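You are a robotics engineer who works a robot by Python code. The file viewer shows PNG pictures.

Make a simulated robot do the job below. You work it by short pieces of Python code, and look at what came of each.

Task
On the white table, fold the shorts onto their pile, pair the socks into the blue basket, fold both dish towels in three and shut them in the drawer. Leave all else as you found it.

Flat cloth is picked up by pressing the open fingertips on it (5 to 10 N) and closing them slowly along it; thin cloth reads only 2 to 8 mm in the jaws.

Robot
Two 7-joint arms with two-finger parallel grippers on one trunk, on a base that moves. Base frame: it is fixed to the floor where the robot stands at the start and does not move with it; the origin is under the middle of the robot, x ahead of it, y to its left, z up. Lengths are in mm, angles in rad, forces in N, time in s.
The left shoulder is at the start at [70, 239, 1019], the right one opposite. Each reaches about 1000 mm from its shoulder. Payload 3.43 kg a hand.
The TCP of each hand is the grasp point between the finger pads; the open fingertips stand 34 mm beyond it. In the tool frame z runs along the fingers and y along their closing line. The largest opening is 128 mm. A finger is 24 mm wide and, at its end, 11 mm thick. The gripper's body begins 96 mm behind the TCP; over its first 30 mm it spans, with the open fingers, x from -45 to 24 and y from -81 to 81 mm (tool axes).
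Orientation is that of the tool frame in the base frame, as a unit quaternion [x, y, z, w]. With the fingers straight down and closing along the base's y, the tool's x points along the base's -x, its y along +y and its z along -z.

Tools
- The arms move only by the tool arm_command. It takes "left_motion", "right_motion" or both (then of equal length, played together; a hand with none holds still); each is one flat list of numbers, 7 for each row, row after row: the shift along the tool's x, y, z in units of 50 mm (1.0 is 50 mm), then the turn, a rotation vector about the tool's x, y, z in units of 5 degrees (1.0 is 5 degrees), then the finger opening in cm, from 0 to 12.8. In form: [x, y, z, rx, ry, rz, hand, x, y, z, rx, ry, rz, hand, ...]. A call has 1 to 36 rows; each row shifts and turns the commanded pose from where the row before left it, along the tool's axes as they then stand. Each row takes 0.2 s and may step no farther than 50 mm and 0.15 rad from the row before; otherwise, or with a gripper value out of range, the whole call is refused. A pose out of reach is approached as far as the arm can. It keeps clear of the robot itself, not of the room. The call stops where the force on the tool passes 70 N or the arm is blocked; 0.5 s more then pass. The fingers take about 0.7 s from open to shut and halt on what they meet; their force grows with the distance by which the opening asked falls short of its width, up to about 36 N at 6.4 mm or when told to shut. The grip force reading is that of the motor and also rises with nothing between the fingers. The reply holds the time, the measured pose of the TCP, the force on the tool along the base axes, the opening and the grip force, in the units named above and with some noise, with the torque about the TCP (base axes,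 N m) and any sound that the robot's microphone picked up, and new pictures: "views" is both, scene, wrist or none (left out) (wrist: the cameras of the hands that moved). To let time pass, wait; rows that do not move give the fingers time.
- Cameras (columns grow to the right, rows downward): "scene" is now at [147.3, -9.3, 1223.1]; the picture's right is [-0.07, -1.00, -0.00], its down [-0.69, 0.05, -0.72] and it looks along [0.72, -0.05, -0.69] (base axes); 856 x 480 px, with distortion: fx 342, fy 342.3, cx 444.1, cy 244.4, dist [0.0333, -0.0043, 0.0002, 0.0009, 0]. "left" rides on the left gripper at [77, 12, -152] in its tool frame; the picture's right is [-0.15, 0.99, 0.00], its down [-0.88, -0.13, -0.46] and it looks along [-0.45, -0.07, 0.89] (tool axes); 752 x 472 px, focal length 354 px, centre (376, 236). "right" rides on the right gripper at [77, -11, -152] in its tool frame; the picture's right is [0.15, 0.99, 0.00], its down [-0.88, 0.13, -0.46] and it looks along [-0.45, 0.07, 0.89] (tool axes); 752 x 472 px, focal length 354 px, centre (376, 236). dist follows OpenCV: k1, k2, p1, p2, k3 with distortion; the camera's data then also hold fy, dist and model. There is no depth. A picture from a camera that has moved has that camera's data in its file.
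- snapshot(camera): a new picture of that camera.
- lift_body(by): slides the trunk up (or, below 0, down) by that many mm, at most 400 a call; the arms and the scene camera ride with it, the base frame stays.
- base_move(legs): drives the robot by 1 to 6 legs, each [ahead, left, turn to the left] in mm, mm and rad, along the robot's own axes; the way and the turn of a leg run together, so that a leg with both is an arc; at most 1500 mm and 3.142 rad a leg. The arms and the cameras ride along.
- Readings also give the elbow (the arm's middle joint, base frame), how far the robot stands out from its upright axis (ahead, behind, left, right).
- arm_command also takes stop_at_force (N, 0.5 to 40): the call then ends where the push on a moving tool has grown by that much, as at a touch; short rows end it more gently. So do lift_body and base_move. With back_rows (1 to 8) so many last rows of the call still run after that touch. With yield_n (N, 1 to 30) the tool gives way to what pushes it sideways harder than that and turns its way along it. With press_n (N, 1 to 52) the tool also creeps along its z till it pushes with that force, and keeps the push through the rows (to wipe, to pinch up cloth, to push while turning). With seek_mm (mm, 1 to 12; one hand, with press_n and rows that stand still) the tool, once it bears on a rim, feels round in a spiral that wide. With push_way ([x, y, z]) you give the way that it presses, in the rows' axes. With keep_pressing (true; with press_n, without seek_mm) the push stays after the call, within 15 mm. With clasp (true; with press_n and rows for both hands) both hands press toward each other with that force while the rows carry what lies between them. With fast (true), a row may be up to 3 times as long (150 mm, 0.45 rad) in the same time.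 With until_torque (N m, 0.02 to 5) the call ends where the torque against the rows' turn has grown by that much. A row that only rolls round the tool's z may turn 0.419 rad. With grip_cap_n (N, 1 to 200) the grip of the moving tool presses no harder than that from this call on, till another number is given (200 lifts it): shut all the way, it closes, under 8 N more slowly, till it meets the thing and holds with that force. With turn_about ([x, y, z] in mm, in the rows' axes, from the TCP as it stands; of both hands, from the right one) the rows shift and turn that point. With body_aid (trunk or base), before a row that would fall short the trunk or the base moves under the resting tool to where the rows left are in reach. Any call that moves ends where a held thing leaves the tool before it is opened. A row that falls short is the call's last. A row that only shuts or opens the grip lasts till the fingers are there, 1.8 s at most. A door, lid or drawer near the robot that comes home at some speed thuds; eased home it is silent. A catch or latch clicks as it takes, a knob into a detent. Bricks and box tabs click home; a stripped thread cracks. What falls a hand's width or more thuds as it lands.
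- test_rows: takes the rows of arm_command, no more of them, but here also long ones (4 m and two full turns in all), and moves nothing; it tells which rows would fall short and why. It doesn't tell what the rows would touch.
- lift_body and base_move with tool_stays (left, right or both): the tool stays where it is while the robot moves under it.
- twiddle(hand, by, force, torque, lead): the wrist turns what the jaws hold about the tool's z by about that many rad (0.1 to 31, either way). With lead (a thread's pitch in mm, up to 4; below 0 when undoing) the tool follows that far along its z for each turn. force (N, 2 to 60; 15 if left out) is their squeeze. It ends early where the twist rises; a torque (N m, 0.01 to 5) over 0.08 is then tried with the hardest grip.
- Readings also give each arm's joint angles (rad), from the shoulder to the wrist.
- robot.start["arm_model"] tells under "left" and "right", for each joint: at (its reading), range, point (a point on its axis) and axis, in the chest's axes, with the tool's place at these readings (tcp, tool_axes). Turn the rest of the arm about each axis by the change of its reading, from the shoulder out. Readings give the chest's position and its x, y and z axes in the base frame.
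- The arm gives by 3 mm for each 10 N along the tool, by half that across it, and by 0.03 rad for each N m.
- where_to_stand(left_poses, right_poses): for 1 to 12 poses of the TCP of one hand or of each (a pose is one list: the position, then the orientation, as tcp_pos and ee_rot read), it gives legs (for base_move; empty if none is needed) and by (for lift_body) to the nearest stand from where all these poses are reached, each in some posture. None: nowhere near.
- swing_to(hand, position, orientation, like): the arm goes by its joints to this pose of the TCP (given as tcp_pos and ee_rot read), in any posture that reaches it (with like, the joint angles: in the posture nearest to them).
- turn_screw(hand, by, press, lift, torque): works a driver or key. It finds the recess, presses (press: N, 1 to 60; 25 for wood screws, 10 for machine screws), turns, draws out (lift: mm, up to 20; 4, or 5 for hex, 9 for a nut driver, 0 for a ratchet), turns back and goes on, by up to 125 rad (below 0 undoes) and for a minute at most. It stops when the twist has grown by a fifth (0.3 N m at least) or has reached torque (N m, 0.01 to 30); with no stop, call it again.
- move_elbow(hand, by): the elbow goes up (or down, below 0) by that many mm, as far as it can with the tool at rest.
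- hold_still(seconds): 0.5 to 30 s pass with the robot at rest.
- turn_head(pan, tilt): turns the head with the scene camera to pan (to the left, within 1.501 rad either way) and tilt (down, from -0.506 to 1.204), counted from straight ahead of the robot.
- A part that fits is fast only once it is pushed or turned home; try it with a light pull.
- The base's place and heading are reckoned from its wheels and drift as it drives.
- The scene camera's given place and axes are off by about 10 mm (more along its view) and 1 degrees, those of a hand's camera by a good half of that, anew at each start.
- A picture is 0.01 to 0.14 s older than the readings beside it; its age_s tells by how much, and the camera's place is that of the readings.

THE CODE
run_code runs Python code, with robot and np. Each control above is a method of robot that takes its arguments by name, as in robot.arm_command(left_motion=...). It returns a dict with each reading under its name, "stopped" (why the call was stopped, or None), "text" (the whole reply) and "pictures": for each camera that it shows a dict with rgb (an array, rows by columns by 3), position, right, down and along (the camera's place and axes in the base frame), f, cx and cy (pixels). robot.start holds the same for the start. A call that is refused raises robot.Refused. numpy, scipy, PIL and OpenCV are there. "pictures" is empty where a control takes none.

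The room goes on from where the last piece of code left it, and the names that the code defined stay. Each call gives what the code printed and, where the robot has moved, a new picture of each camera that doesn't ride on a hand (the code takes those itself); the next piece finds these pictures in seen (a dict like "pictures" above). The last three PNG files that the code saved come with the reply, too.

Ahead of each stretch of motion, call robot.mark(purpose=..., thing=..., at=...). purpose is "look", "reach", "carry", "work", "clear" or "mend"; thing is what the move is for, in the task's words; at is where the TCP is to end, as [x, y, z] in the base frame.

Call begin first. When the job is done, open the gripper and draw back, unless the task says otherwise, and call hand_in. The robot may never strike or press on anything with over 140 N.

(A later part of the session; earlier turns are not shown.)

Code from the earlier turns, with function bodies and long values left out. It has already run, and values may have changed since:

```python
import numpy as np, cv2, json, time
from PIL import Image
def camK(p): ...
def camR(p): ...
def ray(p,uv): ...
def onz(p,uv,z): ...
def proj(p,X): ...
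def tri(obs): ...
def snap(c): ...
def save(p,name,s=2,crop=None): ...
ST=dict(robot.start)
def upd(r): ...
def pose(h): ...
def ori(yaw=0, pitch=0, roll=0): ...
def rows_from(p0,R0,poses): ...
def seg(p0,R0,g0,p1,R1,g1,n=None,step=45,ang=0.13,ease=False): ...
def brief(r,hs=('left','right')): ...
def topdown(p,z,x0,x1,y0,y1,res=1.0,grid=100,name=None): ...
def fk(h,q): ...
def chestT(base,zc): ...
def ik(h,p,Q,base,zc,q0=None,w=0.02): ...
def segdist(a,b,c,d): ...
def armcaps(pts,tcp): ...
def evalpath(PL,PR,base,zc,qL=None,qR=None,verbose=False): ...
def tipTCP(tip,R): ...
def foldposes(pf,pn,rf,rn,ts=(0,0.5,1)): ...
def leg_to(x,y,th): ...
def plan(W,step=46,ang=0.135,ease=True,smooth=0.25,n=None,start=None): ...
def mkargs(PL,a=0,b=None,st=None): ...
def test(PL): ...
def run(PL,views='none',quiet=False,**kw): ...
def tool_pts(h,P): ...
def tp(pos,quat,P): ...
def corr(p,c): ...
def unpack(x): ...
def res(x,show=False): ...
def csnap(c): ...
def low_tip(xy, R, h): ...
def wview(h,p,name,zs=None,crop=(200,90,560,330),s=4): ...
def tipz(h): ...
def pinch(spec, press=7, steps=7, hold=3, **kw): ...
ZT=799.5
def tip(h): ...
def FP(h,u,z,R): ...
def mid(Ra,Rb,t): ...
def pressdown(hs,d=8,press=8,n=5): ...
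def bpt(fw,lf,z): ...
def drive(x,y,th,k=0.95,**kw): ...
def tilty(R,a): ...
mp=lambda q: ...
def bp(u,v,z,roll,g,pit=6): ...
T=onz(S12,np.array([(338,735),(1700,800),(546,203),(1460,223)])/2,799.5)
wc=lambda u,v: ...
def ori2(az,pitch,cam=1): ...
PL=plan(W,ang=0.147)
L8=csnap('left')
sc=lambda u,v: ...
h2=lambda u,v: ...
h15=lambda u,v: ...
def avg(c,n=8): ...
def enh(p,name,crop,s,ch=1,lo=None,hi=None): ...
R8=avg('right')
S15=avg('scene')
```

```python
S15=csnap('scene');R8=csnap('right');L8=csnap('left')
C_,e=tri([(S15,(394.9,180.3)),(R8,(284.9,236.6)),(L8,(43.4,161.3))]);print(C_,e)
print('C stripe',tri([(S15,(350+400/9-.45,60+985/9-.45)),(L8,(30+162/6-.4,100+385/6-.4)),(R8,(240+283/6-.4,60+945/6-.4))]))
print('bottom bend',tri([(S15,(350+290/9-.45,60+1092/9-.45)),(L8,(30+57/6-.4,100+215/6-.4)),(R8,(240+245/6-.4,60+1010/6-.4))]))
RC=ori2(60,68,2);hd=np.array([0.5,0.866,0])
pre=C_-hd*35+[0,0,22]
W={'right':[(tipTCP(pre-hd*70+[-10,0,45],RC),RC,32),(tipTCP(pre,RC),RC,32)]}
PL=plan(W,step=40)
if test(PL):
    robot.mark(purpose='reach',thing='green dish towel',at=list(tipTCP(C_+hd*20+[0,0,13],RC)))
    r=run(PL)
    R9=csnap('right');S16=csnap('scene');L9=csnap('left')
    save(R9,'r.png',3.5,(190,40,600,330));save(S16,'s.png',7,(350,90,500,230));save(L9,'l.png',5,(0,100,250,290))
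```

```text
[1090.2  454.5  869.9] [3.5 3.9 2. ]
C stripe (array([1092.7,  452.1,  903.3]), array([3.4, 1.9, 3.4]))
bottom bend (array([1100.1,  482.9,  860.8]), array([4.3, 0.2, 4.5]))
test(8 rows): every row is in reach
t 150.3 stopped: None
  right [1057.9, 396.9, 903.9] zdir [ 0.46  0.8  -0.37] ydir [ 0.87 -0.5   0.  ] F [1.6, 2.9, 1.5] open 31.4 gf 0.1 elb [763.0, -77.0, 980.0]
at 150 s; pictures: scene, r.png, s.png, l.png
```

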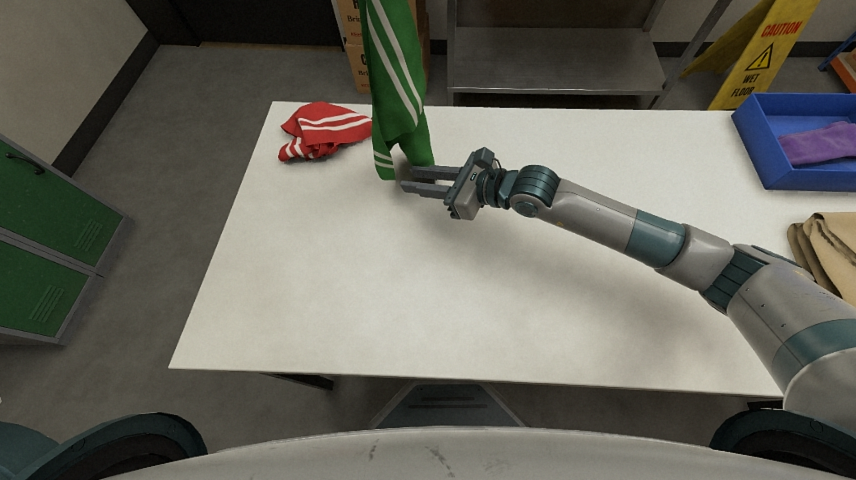

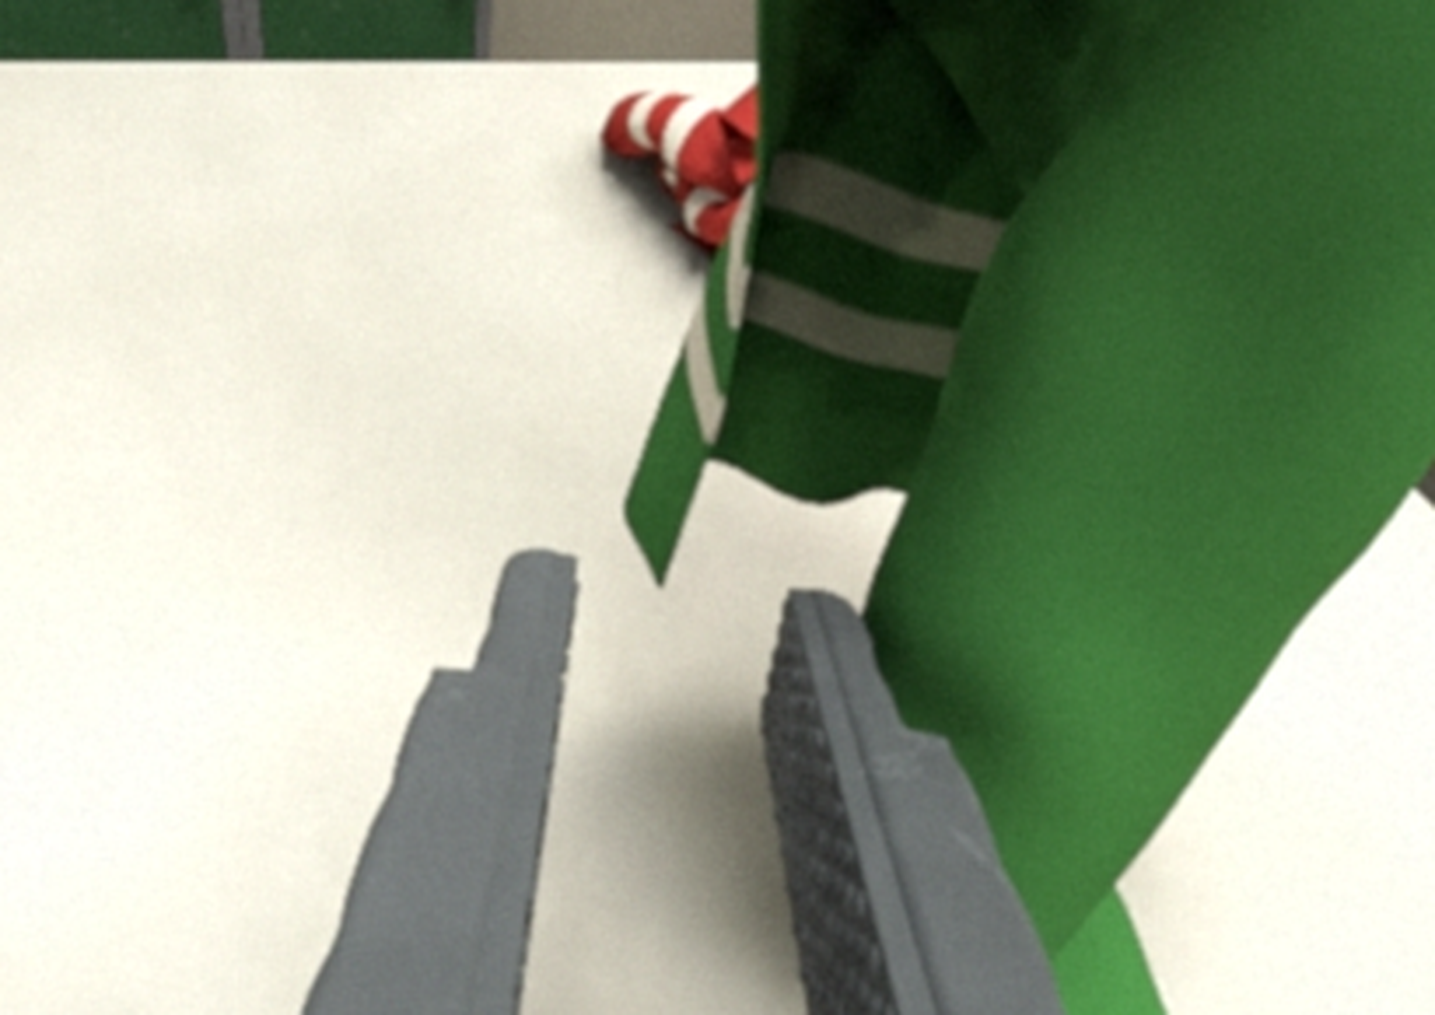

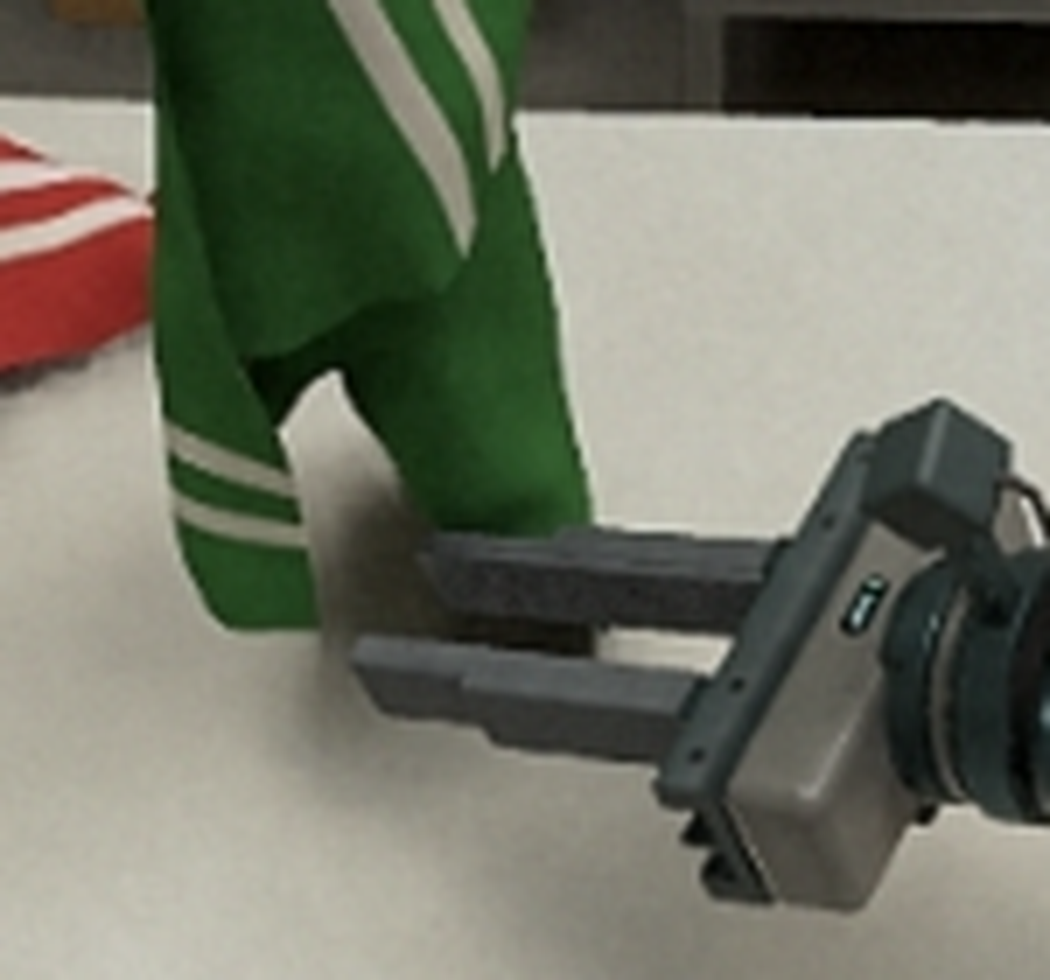

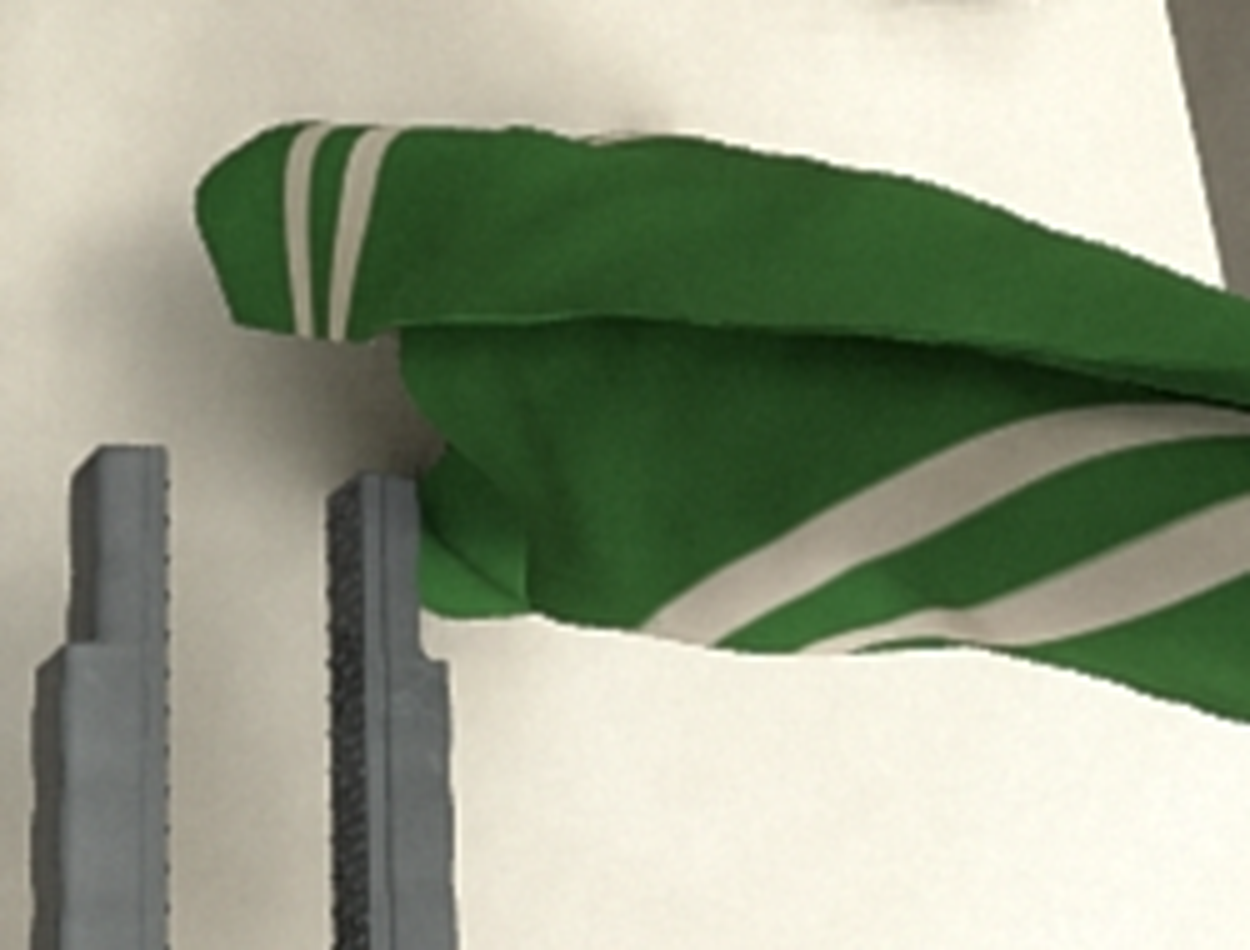

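```python
C_,e=tri([(S16,(350+322/7-.43,90+628/7-.43)),(R9,(190+661/3.5-.36,40+587/3.5-.36)),(L9,(233/5-.4,100+321/5-.4))]);print(C_,e)
C2,e=tri([(S16,(350+230/7-.43,90+630/7-.43)),(R9,(190+626/3.5-.36,40+512/3.5-.36)),(L9,(197/5-.4,100+205/5-.4))]);print(C2,e)
sd=(C2-C_)/np.linalg.norm(C2-C_)
g=C_+sd*19+[0,0,13];print(g,sd)
L=seg(*pose('right'),32,tipTCP(g,RC),RC,30,n=3);L+=[(L[-1][0],RC,30),(L[-1][0],RC,12),(L[-1][0],RC,0),(L[-1][0],RC,0)]
r=run({'right':L})
save(csnap('right'),'r.png',3.5,(190,40,600,330));save(csnap('left'),'l.png',5,(0,100,250,290))
```

```text
[1089.4  452.9  870.9] [2.  1.1 1. ]
[1095.5  479.7  865.5] [1.4 0.7 1.4]
[1093.53767634  471.07864361  880.23713897] [ 0.21777244  0.95677072 -0.19278216]
t 152.4 stopped: None
  right [1077.5, 443.4, 892.8] zdir [ 0.46  0.8  -0.38] ydir [ 0.87 -0.5   0.  ] F [1.7, 2.7, 1.0] open 1.9 gf 35.4 elb [782.0, -30.0, 964.0]
at 152 s; pictures: scene, r.png, l.png
```

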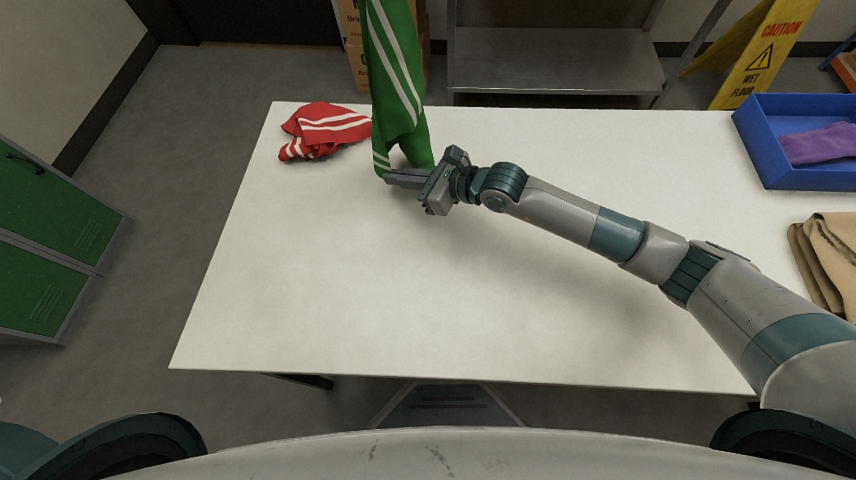

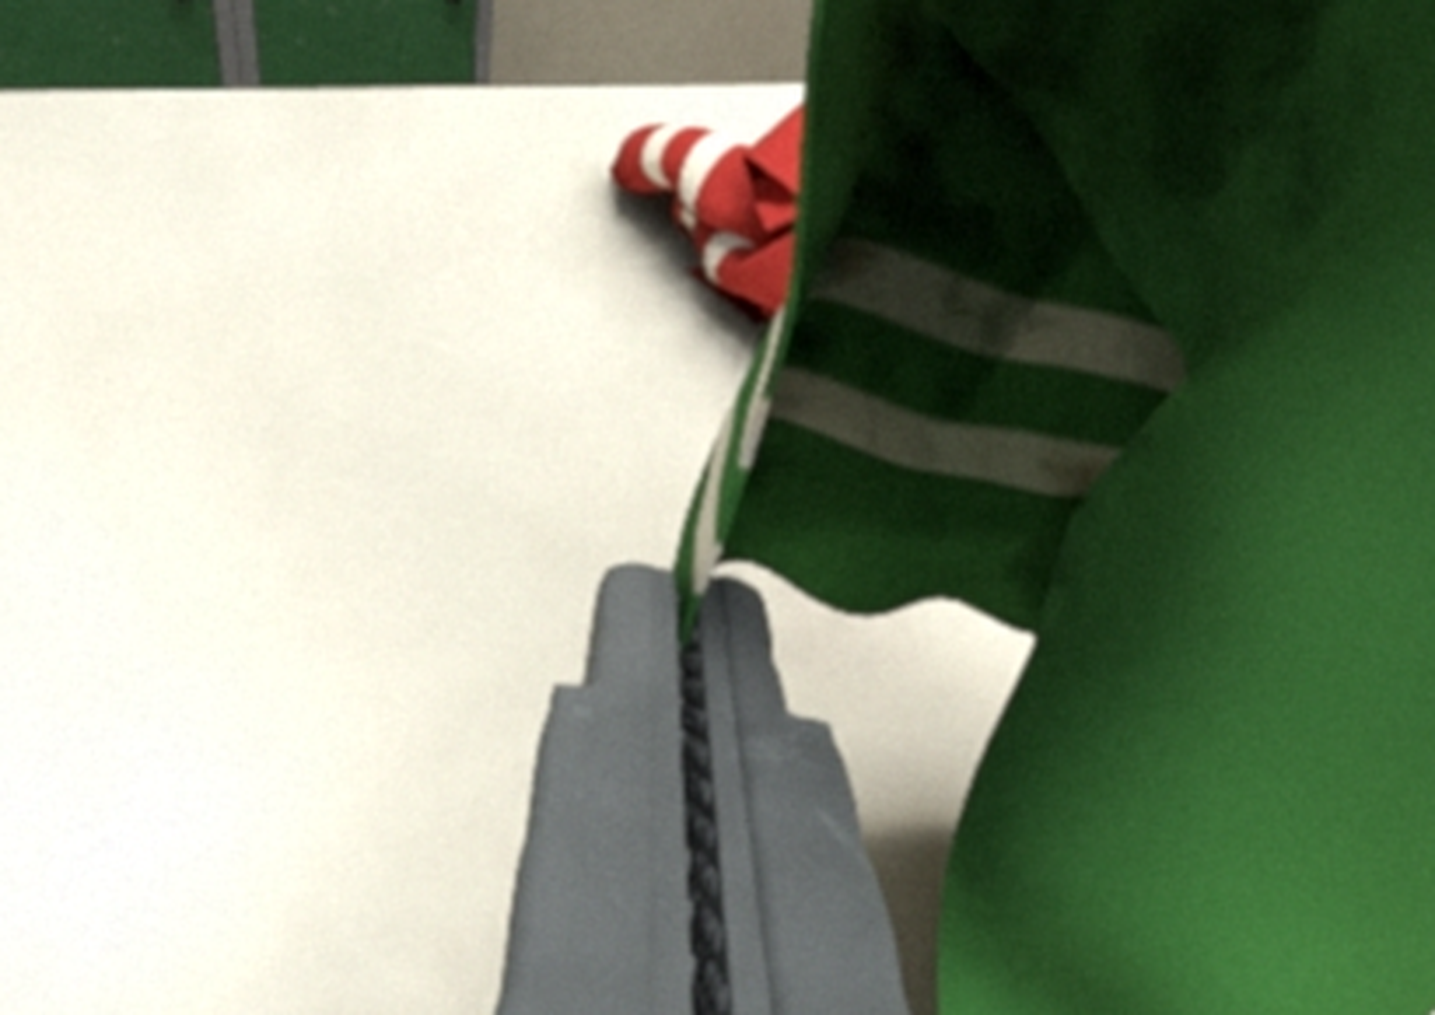

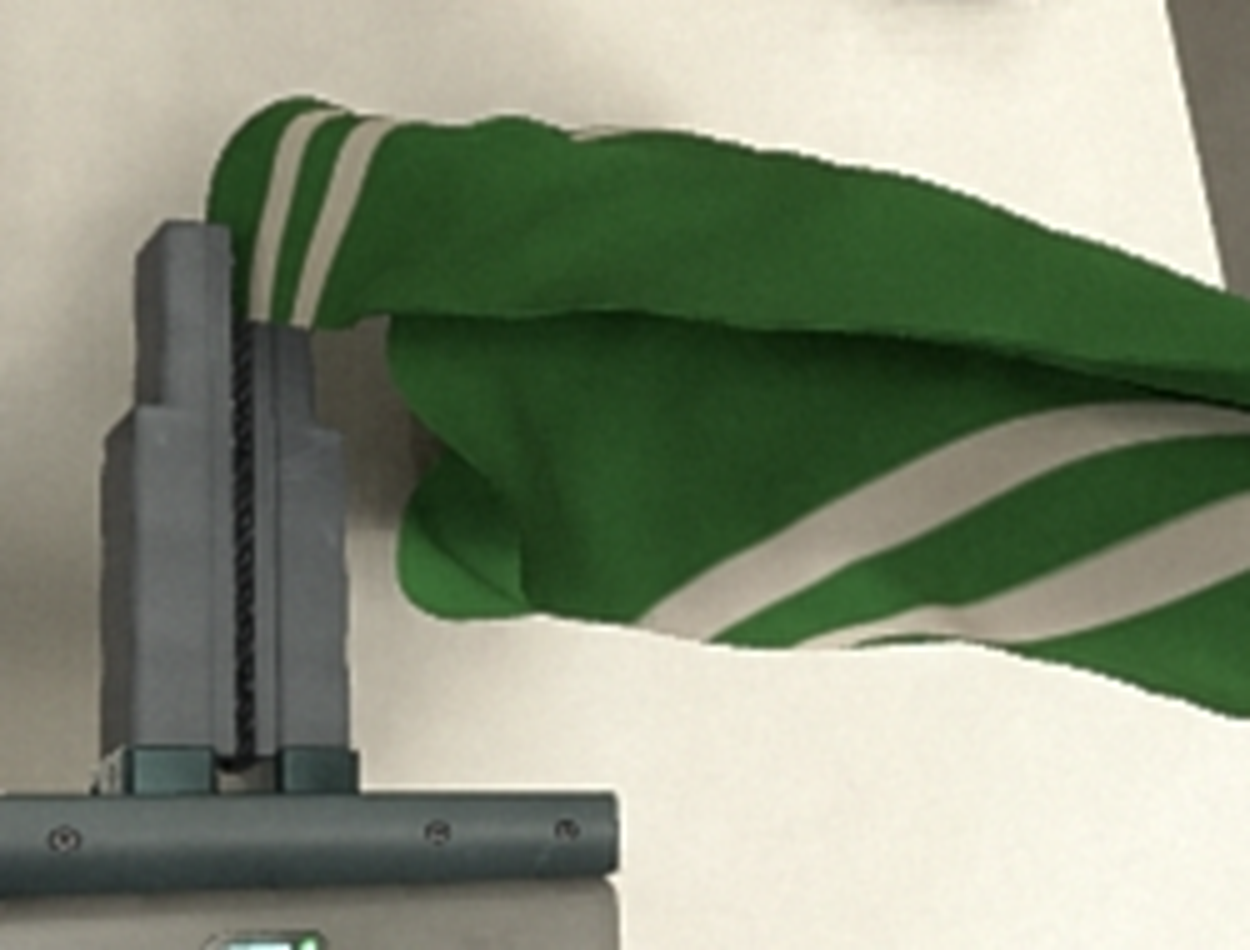

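```python
TY=-7.0;TO=np.array([484,385.])
def TF(u,v,z):
    a=np.radians(TY);return np.array([TO[0]+u*np.cos(a)-v*np.sin(a),TO[1]+u*np.sin(a)+v*np.cos(a),z])
def toTF(P):
    a=np.radians(TY);d=np.array(P,float)[...,:2]-TO
    return np.stack([d[...,0]*np.cos(a)+d[...,1]*np.sin(a),-d[...,0]*np.sin(a)+d[...,1]*np.cos(a)],-1)
print(toTF(tip('left')),toTF(tip('right')),toTF(T))
RL0=pose('left')[1];RR0=pose('right')[1]
RL1=ori(TY,0,-52);RR1=ori2(TY,22,1)
def wp(u,v,z,R,g=0): return (tipTCP(TF(u,v,z),R),R,g)
W={'left':[wp(625,140,1295,mid(RL0,RL1,.15)),wp(630,160,1265,mid(RL0,RL1,.6)),wp(670,168,1150,RL1)],
   'right':[wp(535,95,905,mid(RR0,RR1,.1)),wp(545,-85,1010,mid(RR0,RR1,.55)),wp(670,-245,1150,RR1)]}
PL=plan(W,step=40,ang=0.13)
print([round(np.linalg.norm(a[0]+a[1].apply([0,0,34])-b[0]-b[1].apply([0,0,34]))) for a,b in zip(PL['left'],PL['right'])])
test(PL)
evalpath([(a,b) for a,b,c in PL['left'][::3]],[(a,b) for a,b,c in PL['right'][::3]],ST['robot x, y, heading'],1270,verbose=True)
```

```text
[631.95431175 134.53882424] [594.27620915 159.29599744] [[ 205.15908849  515.63641441]
 [ 205.99119196 -667.96889162]
 [ 898.3654868   519.28180455]
 [ 901.7446803  -706.33072643]]
[424, 413, 402, 391, 380, 371, 364, 360, 358, 359, 359, 355, 350, 350, 356, 367, 382, 403, 413]
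test(19 rows): every row is in reach
0 0 405 [ 2.13  0.52 -1.63  2.13  1.18 -1.6   0.15] [ 911.  781. 1474.] [ 0.67  0.47 -1.14  1.86 -2.41  0.54  0.06] [777. -42. 970.]
0 0 391 [ 2.08  0.55 -1.55  1.99  1.41 -1.58  0.24] [ 914.  793. 1457.] [ 0.69  0.63 -1.12  2.13 -2.44  0.78  0.14] [ 759. -102. 1001.]
0 0 373 [ 2.02  0.6  -1.49  1.83  1.62 -1.55  0.31] [ 918.  810. 1434.] [ 0.86  0.74 -1.13  2.25 -2.28  1.    0.12] [ 777. -143. 1064.]
0 0 376 [ 1.94  0.64 -1.44  1.69  1.81 -1.52  0.38] [ 920.  826. 1406.] [ 1.03  0.84 -1.12  2.31 -2.1   1.2   0.05] [ 783. -174. 1125.]
0 0 374 [ 1.82  0.69 -1.4   1.58  1.97 -1.44  0.46] [ 923.  844. 1361.] [ 1.22  0.87 -1.11  2.23 -1.9   1.4  -0.11] [ 794. -186. 1184.]
0 0 393 [ 1.65  0.74 -1.37  1.48  2.12 -1.34  0.5 ] [ 923.  860. 1305.] [ 1.4   0.86 -1.12  2.05 -1.8   1.61 -0.34] [ 811. -182. 1236.]
0 0 440 [ 1.51  0.76 -1.34  1.39  2.26 -1.26  0.52] [ 919.  868. 1257.] [ 1.54  0.83 -1.16  1.89 -1.82  1.76 -0.54] [ 823. -173. 1275.]
at 152 s; pictures: scene
```

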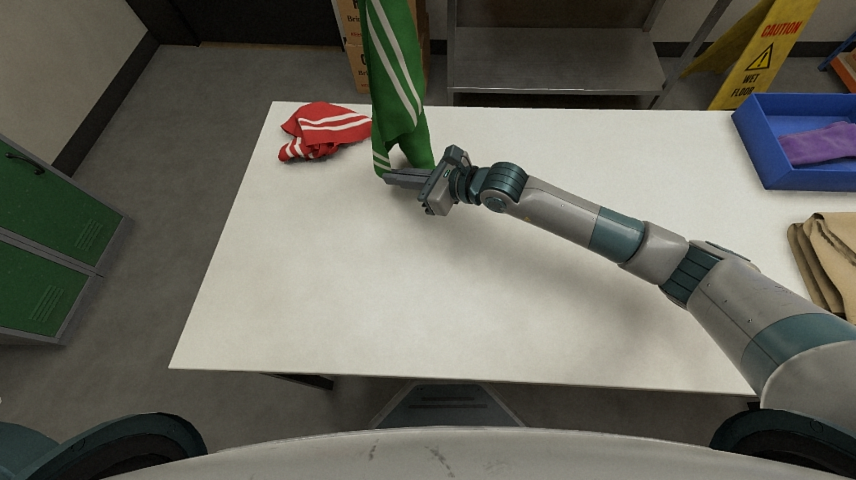

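```python
robot.mark(purpose='work',thing='green dish towel',at=list(W['left'][-1][0]))
r=run(PL)
L8=csnap('left');R8=csnap('right');S15=csnap('scene')
save(L8,'l.png',1.5);save(R8,'r.png',1.5);save(S15,'s.png',3.5,(250,0,700,260))
```

```text
t 157.5 stopped: None
  left [1172.1, 496.0, 1171.3] zdir [-0.1  -0.78 -0.61] ydir [ 0.07  0.61 -0.79] F [2.0, 1.0, -1.6] open 1.9 gf 36.2 elb [916.0, 871.0, 1262.0]
  right [1105.5, 61.4, 1181.8] zdir [ 0.37 -0.05 -0.93] ydir [ 0.92 -0.12  0.38] F [-0.6, 1.2, 0.6] open 1.9 gf 35.7 elb [822.0, -177.0, 1277.0]
at 159 s; pictures: scene, l.png, r.png, s.png
```

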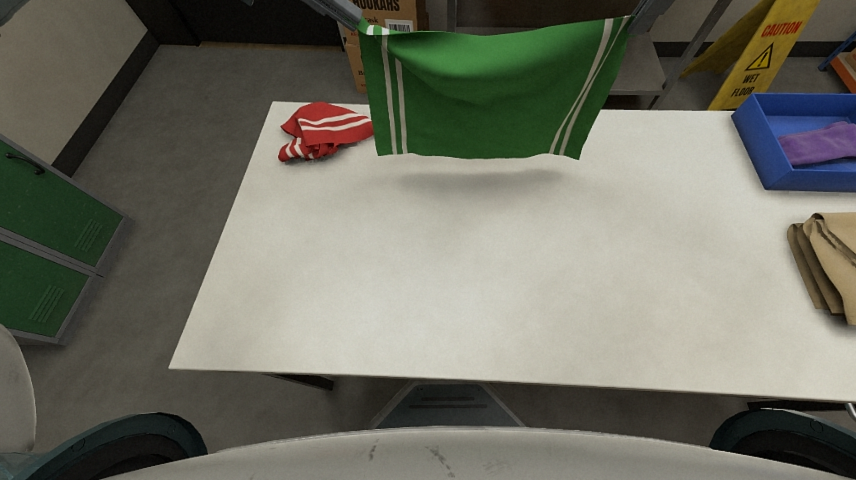

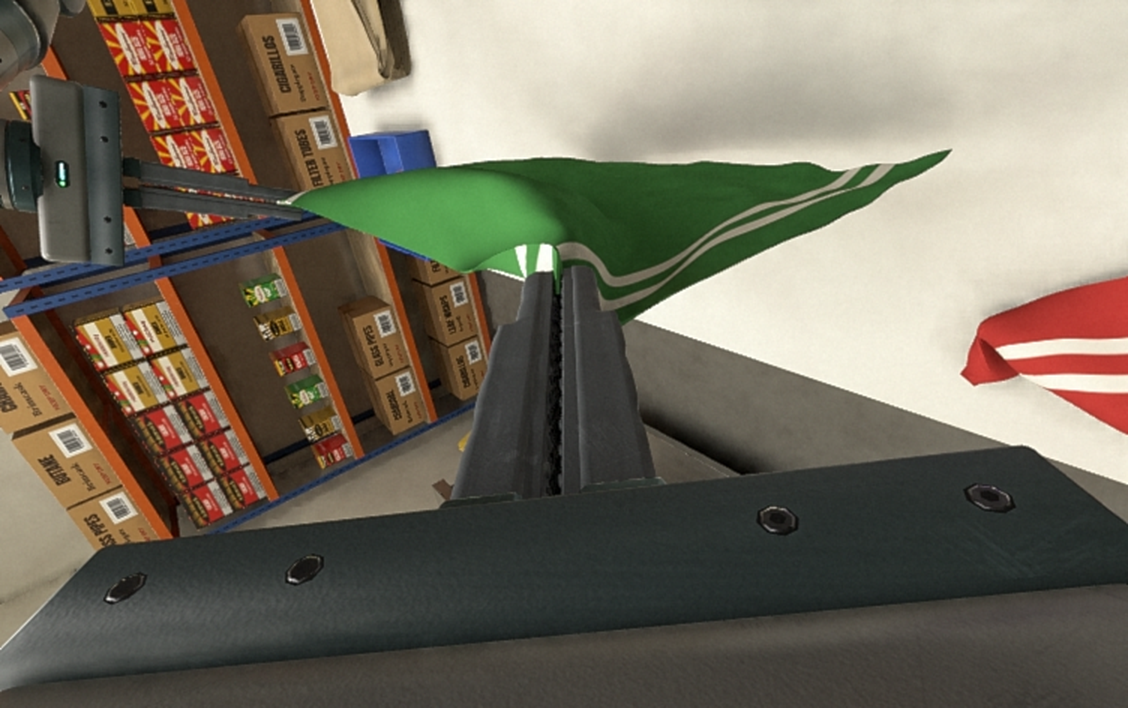

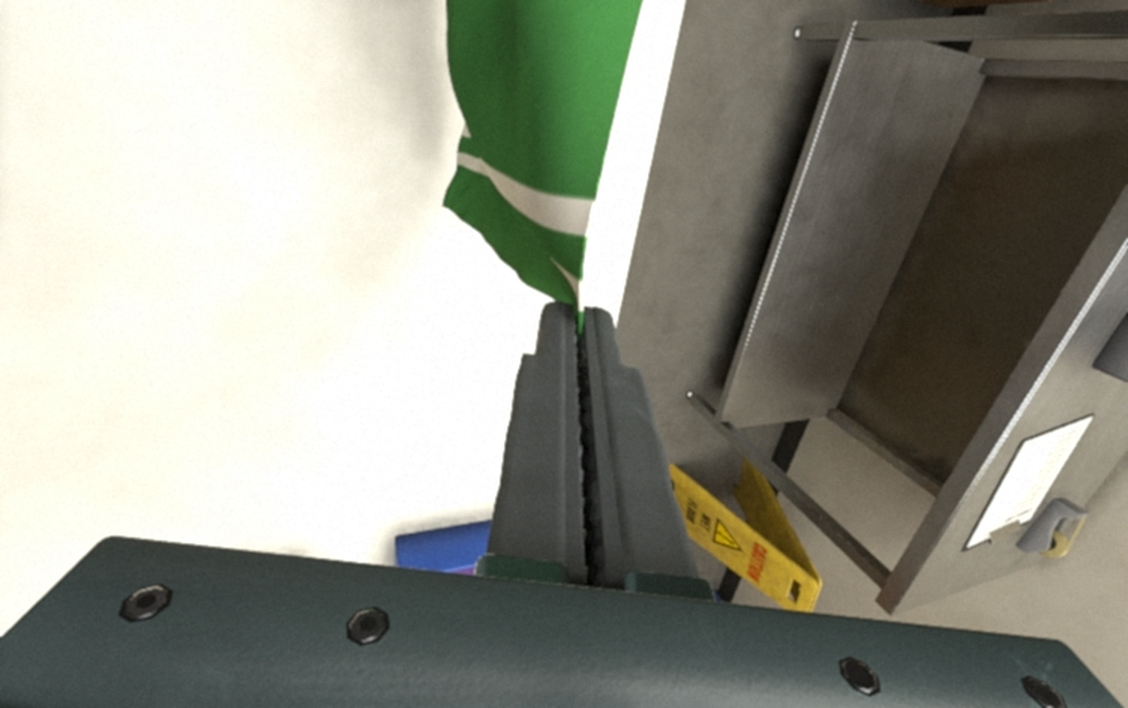

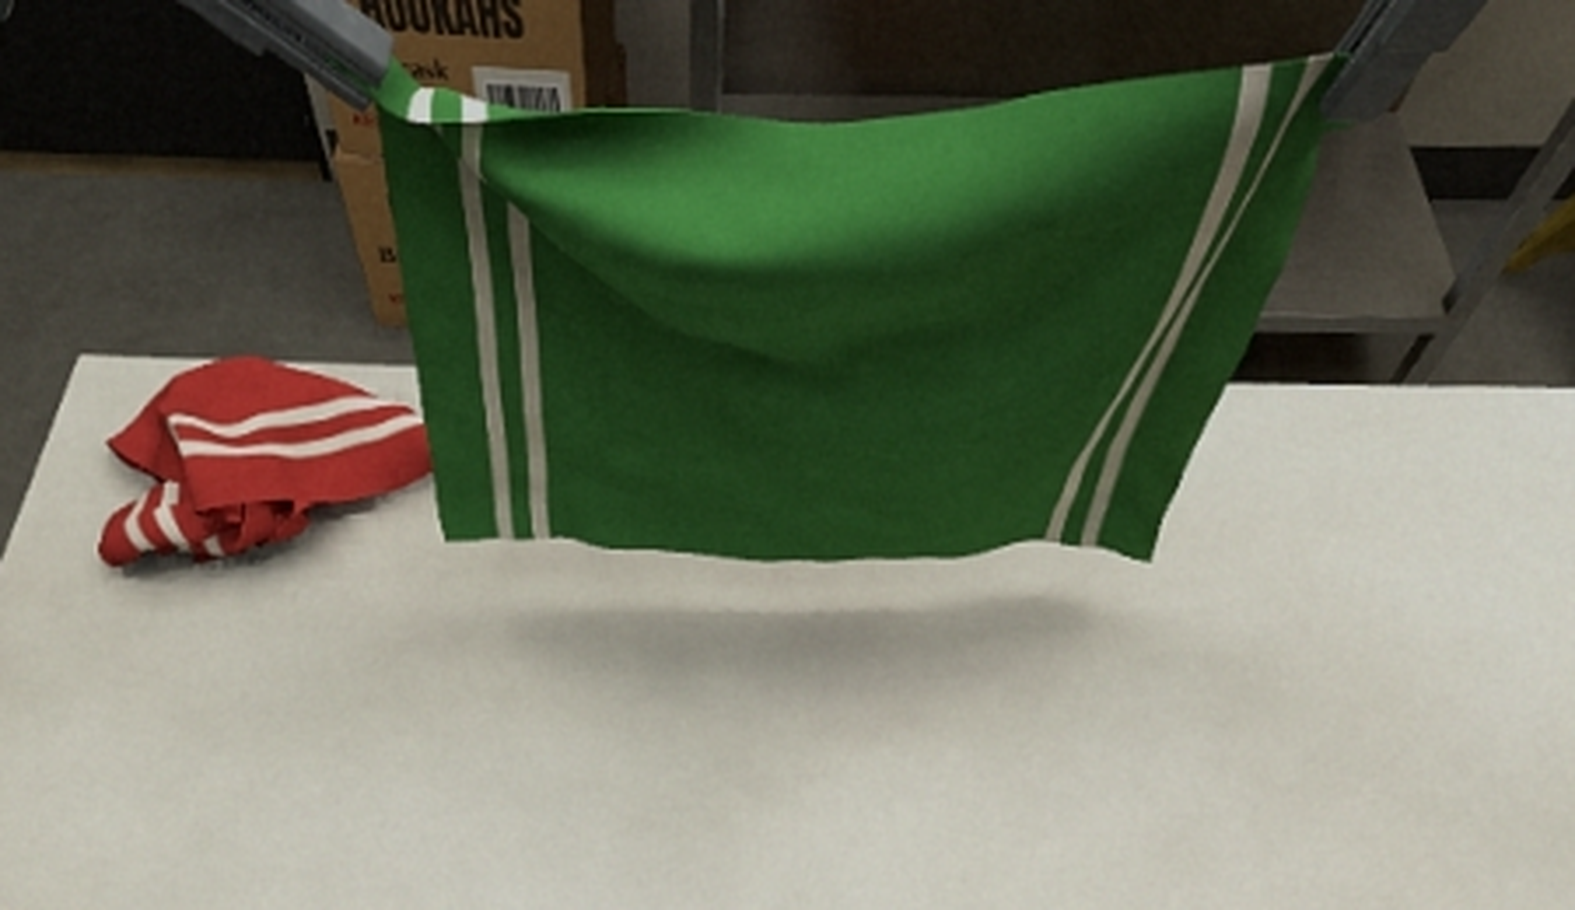

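```python
Bq,e=tri([(S15,(250+444/3.5-.36,540/3.5-.36)),(L8,h15(951,150))]);print('B',toTF(Bq),Bq[2],e)
Dq,e=tri([(S15,(250+1150/3.5-.36,560/3.5-.36)),(R8,h15(443,204))]);print('D',toTF(Dq),Dq[2],e,np.linalg.norm(Bq-Dq))
RL2=ori(TY,0,-50)
pts=[(690,305,24),(655,268,28),(590,215,33),(500,140,38),(420,70,42),(352,13,45)]
W={'left':[wp(u+4,171,ZT+z+2,RL2) for u,z,p_ in pts],'right':[wp(u+10,-249,ZT+z,ori2(TY+8,p_,1)) for u,z,p_ in pts]}
PL=plan(W,step=36,smooth=0.15);ok=test(PL)
evalpath([(a,b) for a,b,c in PL['left'][::3]],[(a,b) for a,b,c in PL['right'][::3]],ST['robot x, y, heading'],1270,verbose=True)
```

```text
B [666.72870651 189.0630369 ] 867.7 [2.6 2.6]
D [ 676.68584235 -267.02309033] 853.6 [0.8 0.8] 456.41265319883496
test(16 rows): right hand would fall short: row 9, 10, 11, 12, 13, 14, 15, 16 (row 9: joint 4 at its end (1 is at the shoulder); short by 11.0 mm and 0.017 rad; the last pose is in reach with the trunk moved by 50.0 mm; with body_aid the robot looks for a place from which the rows are in reach)
0 0 443 [ 1.5   0.74 -1.36  1.36  2.26 -1.26  0.49] [ 923.  862. 1255.] [ 1.51  0.84 -1.17  1.88 -1.84  1.7  -0.61] [ 819. -177. 1267.]
0 0 448 [ 1.4   0.81 -1.39  1.49  2.2  -1.15  0.47] [ 904.  884. 1222.] [ 1.35  0.96 -1.21  2.08 -2.01  1.51 -0.6 ] [ 775. -208. 1224.]
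0 0 449 [ 1.29  0.94 -1.44  1.76  2.13 -0.97  0.5 ] [ 859.  928. 1197.] [ 1.16  1.08 -1.26  2.38 -2.28  1.44 -0.39] [ 721. -234. 1191.]
0 30 449 [ 1.16  1.05 -1.5   1.95  2.03 -0.8   0.5 ] [ 816.  959. 1177.] [ 0.7   1.11 -1.06  2.47 -2.59  1.39 -0.4 ] [ 658. -238. 1117.]
0 53 450 [ 1.02  1.12 -1.58  2.08  1.9  -0.64  0.48] [ 778.  978. 1158.] [-0.33  0.23  0.11  2.47 -2.82  1.39 -1.54] [423.  49. 867.]
0 32 450 [ 0.9   1.16 -1.66  2.13  1.77 -0.5   0.46] [ 752.  988. 1142.] [-0.63 -0.1   0.29  2.47 -2.73  1.08 -1.97] [312. 194. 906.]
at 159 s; pictures: scene
```

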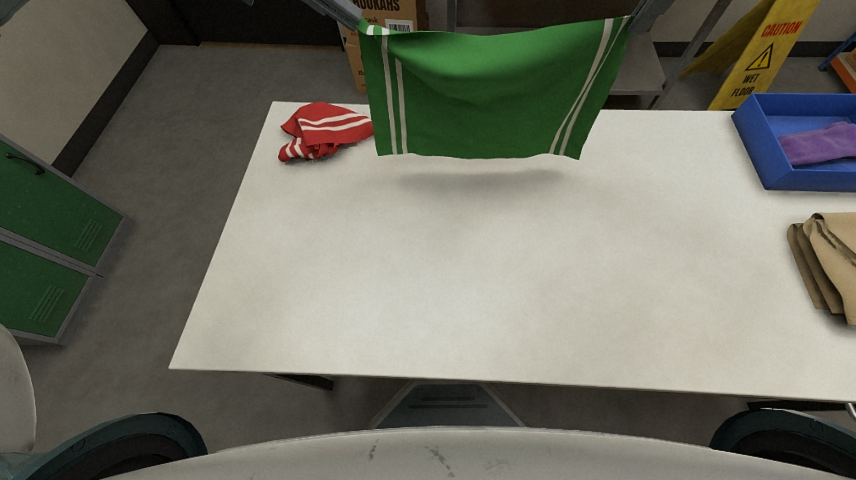

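```python
pts=[(710,305,22),(678,268,22),(615,215,22),(530,140,22),(450,70,24),(380,13,30)]
W={'left':[wp(u+2,171,ZT+z+2,RL2) for u,z,p_ in pts],'right':[wp(u+10,-249,ZT+z,ori2(TY+5,p_,1)) for u,z,p_ in pts]}
PL=plan(W,step=36,smooth=0.15);ok=test(PL)
if ok:
    r=run(PL)
    L8=csnap('left');R8=csnap('right');S15=csnap('scene')
    save(L8,'l.png',1.5);save(R8,'r.png',1.5);topdown(S15,801,750,1300,0,600,0.55,grid=50,name='td.png')
```

```text
test(16 rows): right hand would fall short: row 13, 14, 15, 16 (row 13: joint 4 at its end (1 is at the shoulder); short by 11.0 mm and 0.0 rad; the last pose is in reach with the trunk moved by 50.0 mm; with body_aid the robot looks for a place from which the rows are in reach)
at 159 s; pictures: scene
```

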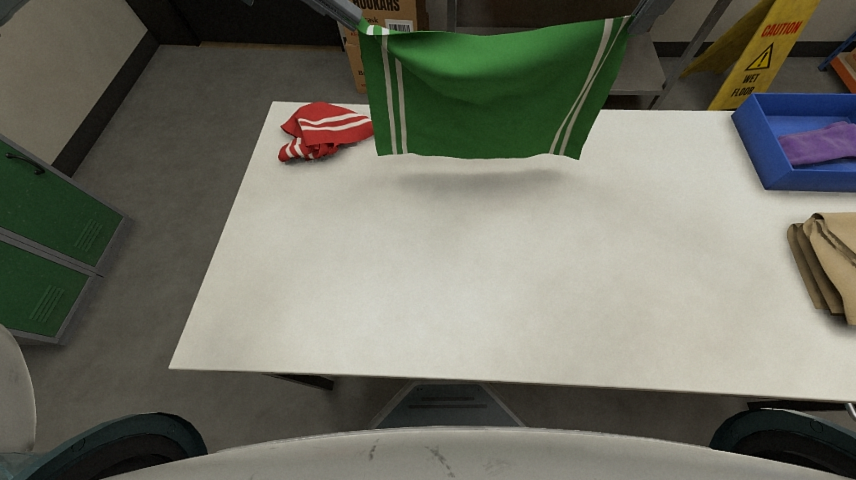

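```python
pts=[(720,305,20),(690,268,16),(628,215,12),(545,140,10),(465,70,10),(395,12,20)]
W={'left':[wp(u+2,171,ZT+z+3,RL2) for u,z,p_ in pts],'right':[wp(u+10,-249,ZT+z,ori2(TY+5,p_,1)) for u,z,p_ in pts]}
PL=plan(W,step=36,smooth=0.15);ok=test(PL)
if ok:
    r=run(PL)
    L8=csnap('left');R8=csnap('right');S15=csnap('scene')
    save(L8,'l.png',1.5);save(R8,'r.png',1.5);topdown(S15,801,750,1300,0,600,0.55,grid=50,name='td.png')
```

```text
test(16 rows): every row is in reach
t 162.9 stopped: None
  left [901.3, 532.1, 836.3] zdir [-0.1  -0.76 -0.64] ydir [ 0.08  0.64 -0.77] F [1.6, 1.5, -1.2] open 1.9 gf 35.4 elb [768.0, 974.0, 1136.0]
  right [844.8, 88.2, 844.2] zdir [ 0.34 -0.01 -0.94] ydir [ 0.94 -0.03  0.34] F [0.5, 0.3, 4.5] open 1.9 gf 35.8 elb [672.0, -232.0, 1110.0]
at 163 s; pictures: scene, l.png, r.png, td.png
```

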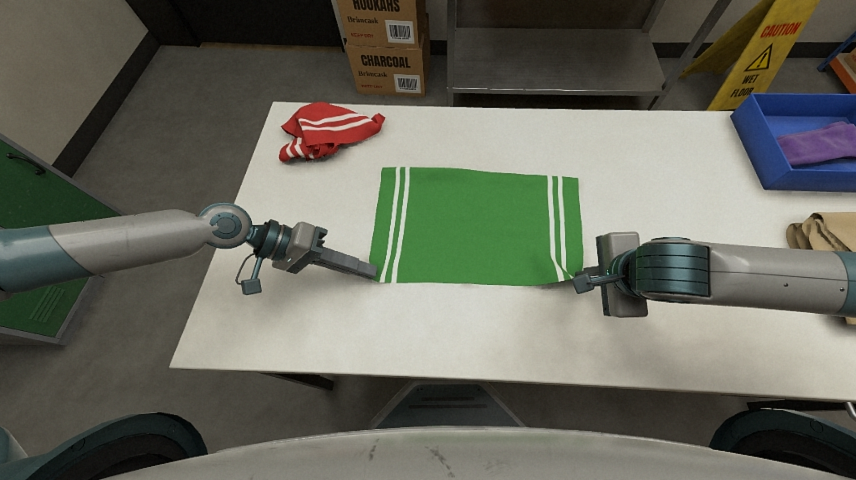

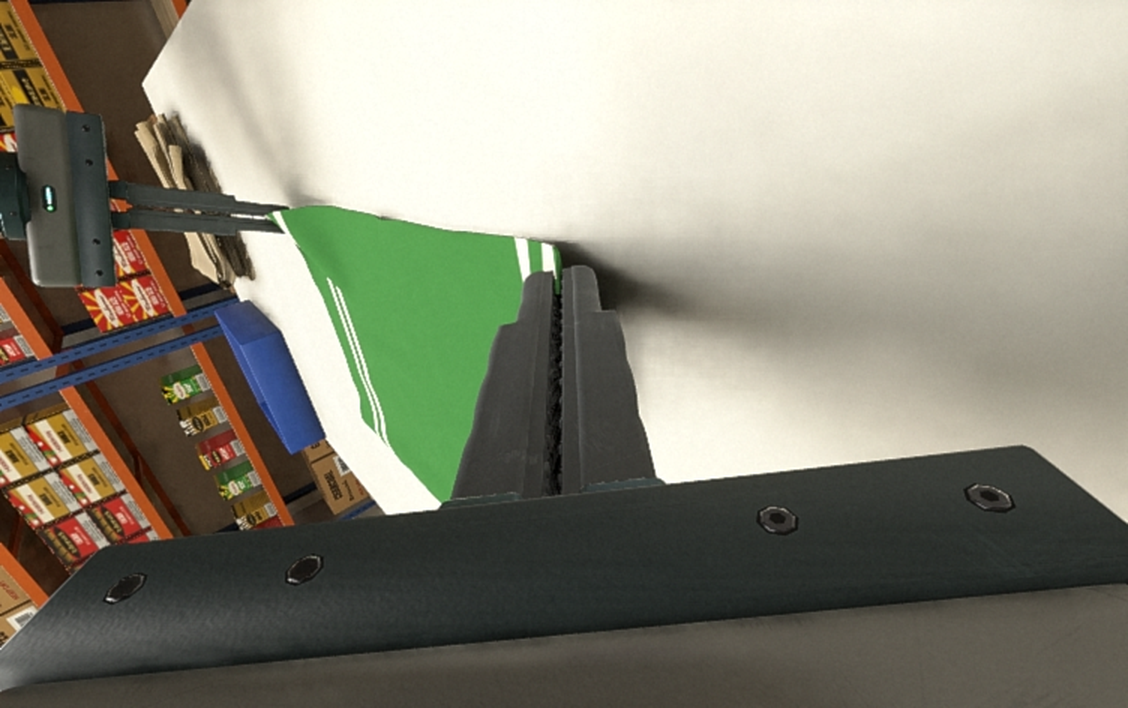

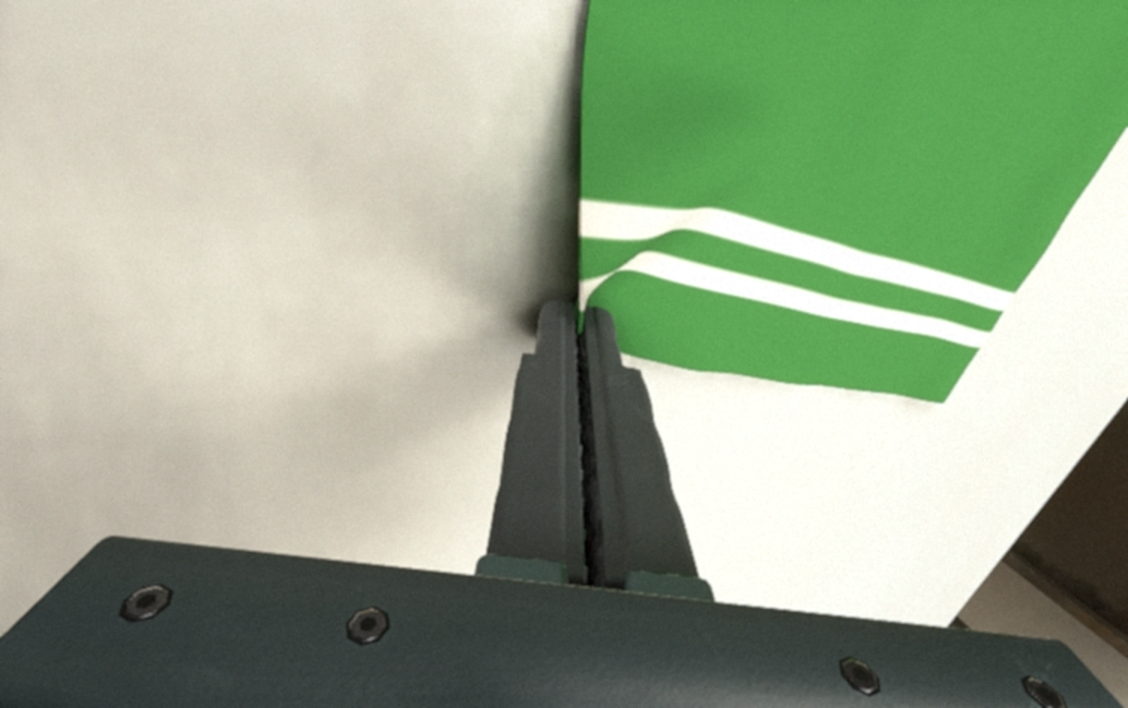

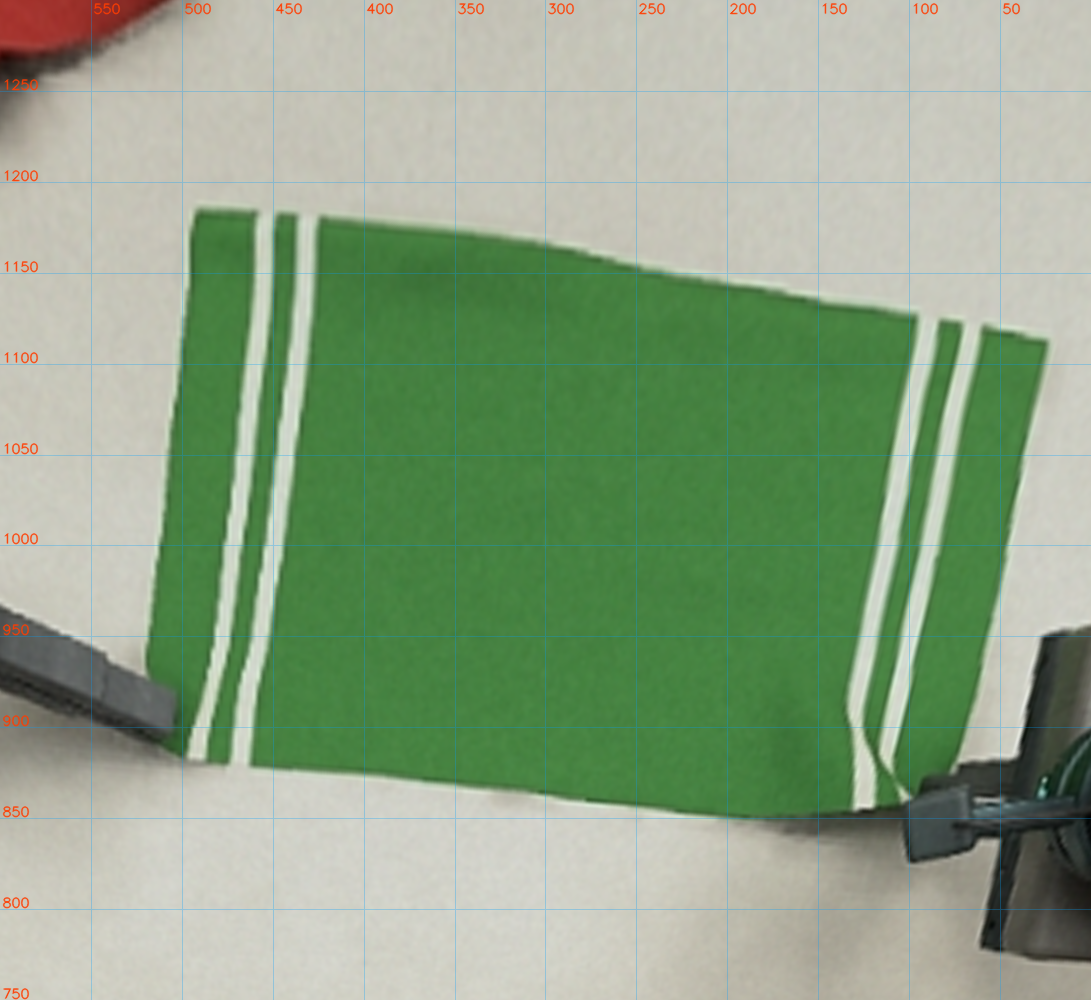

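```python
robot.mark(purpose='clear',thing='green dish towel',at=[900,540,900])
p,R=pose('left');z=R.apply([0,0,1])
LL=[(p+[0,0,3],R,10),(p+[0,0,6]-z*6,R,18),(p+[0,0,6]-z*25,R,18),(p+[0,0,12]-z*55,R,20)]
p,R=pose('right');eu=TF(1,0,0)-TF(0,0,0)
LR=[(p+[0,0,2]-eu*3,R,10),(p+[0,0,3]-eu*12,R,18),(p+[0,0,6]-eu*32,R,18),(p+[0,0,40]-eu*36,R,20)]
r=run({'left':LL,'right':LR})
S17=csnap('scene');topdown(S17,801,750,1300,0,600,0.55,grid=50,name='td.png')
```

```text
t 163.9 stopped: None
  left [901.3, 532.0, 839.8] zdir [-0.1  -0.76 -0.64] ydir [ 0.08  0.64 -0.77] F [2.0, 1.8, -1.9] open 9.6 gf 0.0 elb [767.0, 975.0, 1138.0]
  right [844.5, 88.3, 842.4] zdir [ 0.34 -0.01 -0.94] ydir [ 0.94 -0.04  0.34] F [0.0, 0.7, 0.9] open 10.0 gf 0.1 elb [672.0, -232.0, 1109.0]
   ['right hand out of reach, approached as far as the arm can: row 1 (row 1: joint 4 at its end (1 is at the shoulder); short by 5.0 mm and 0.0 rad)']
at 164 s; pictures: scene, td.png
```

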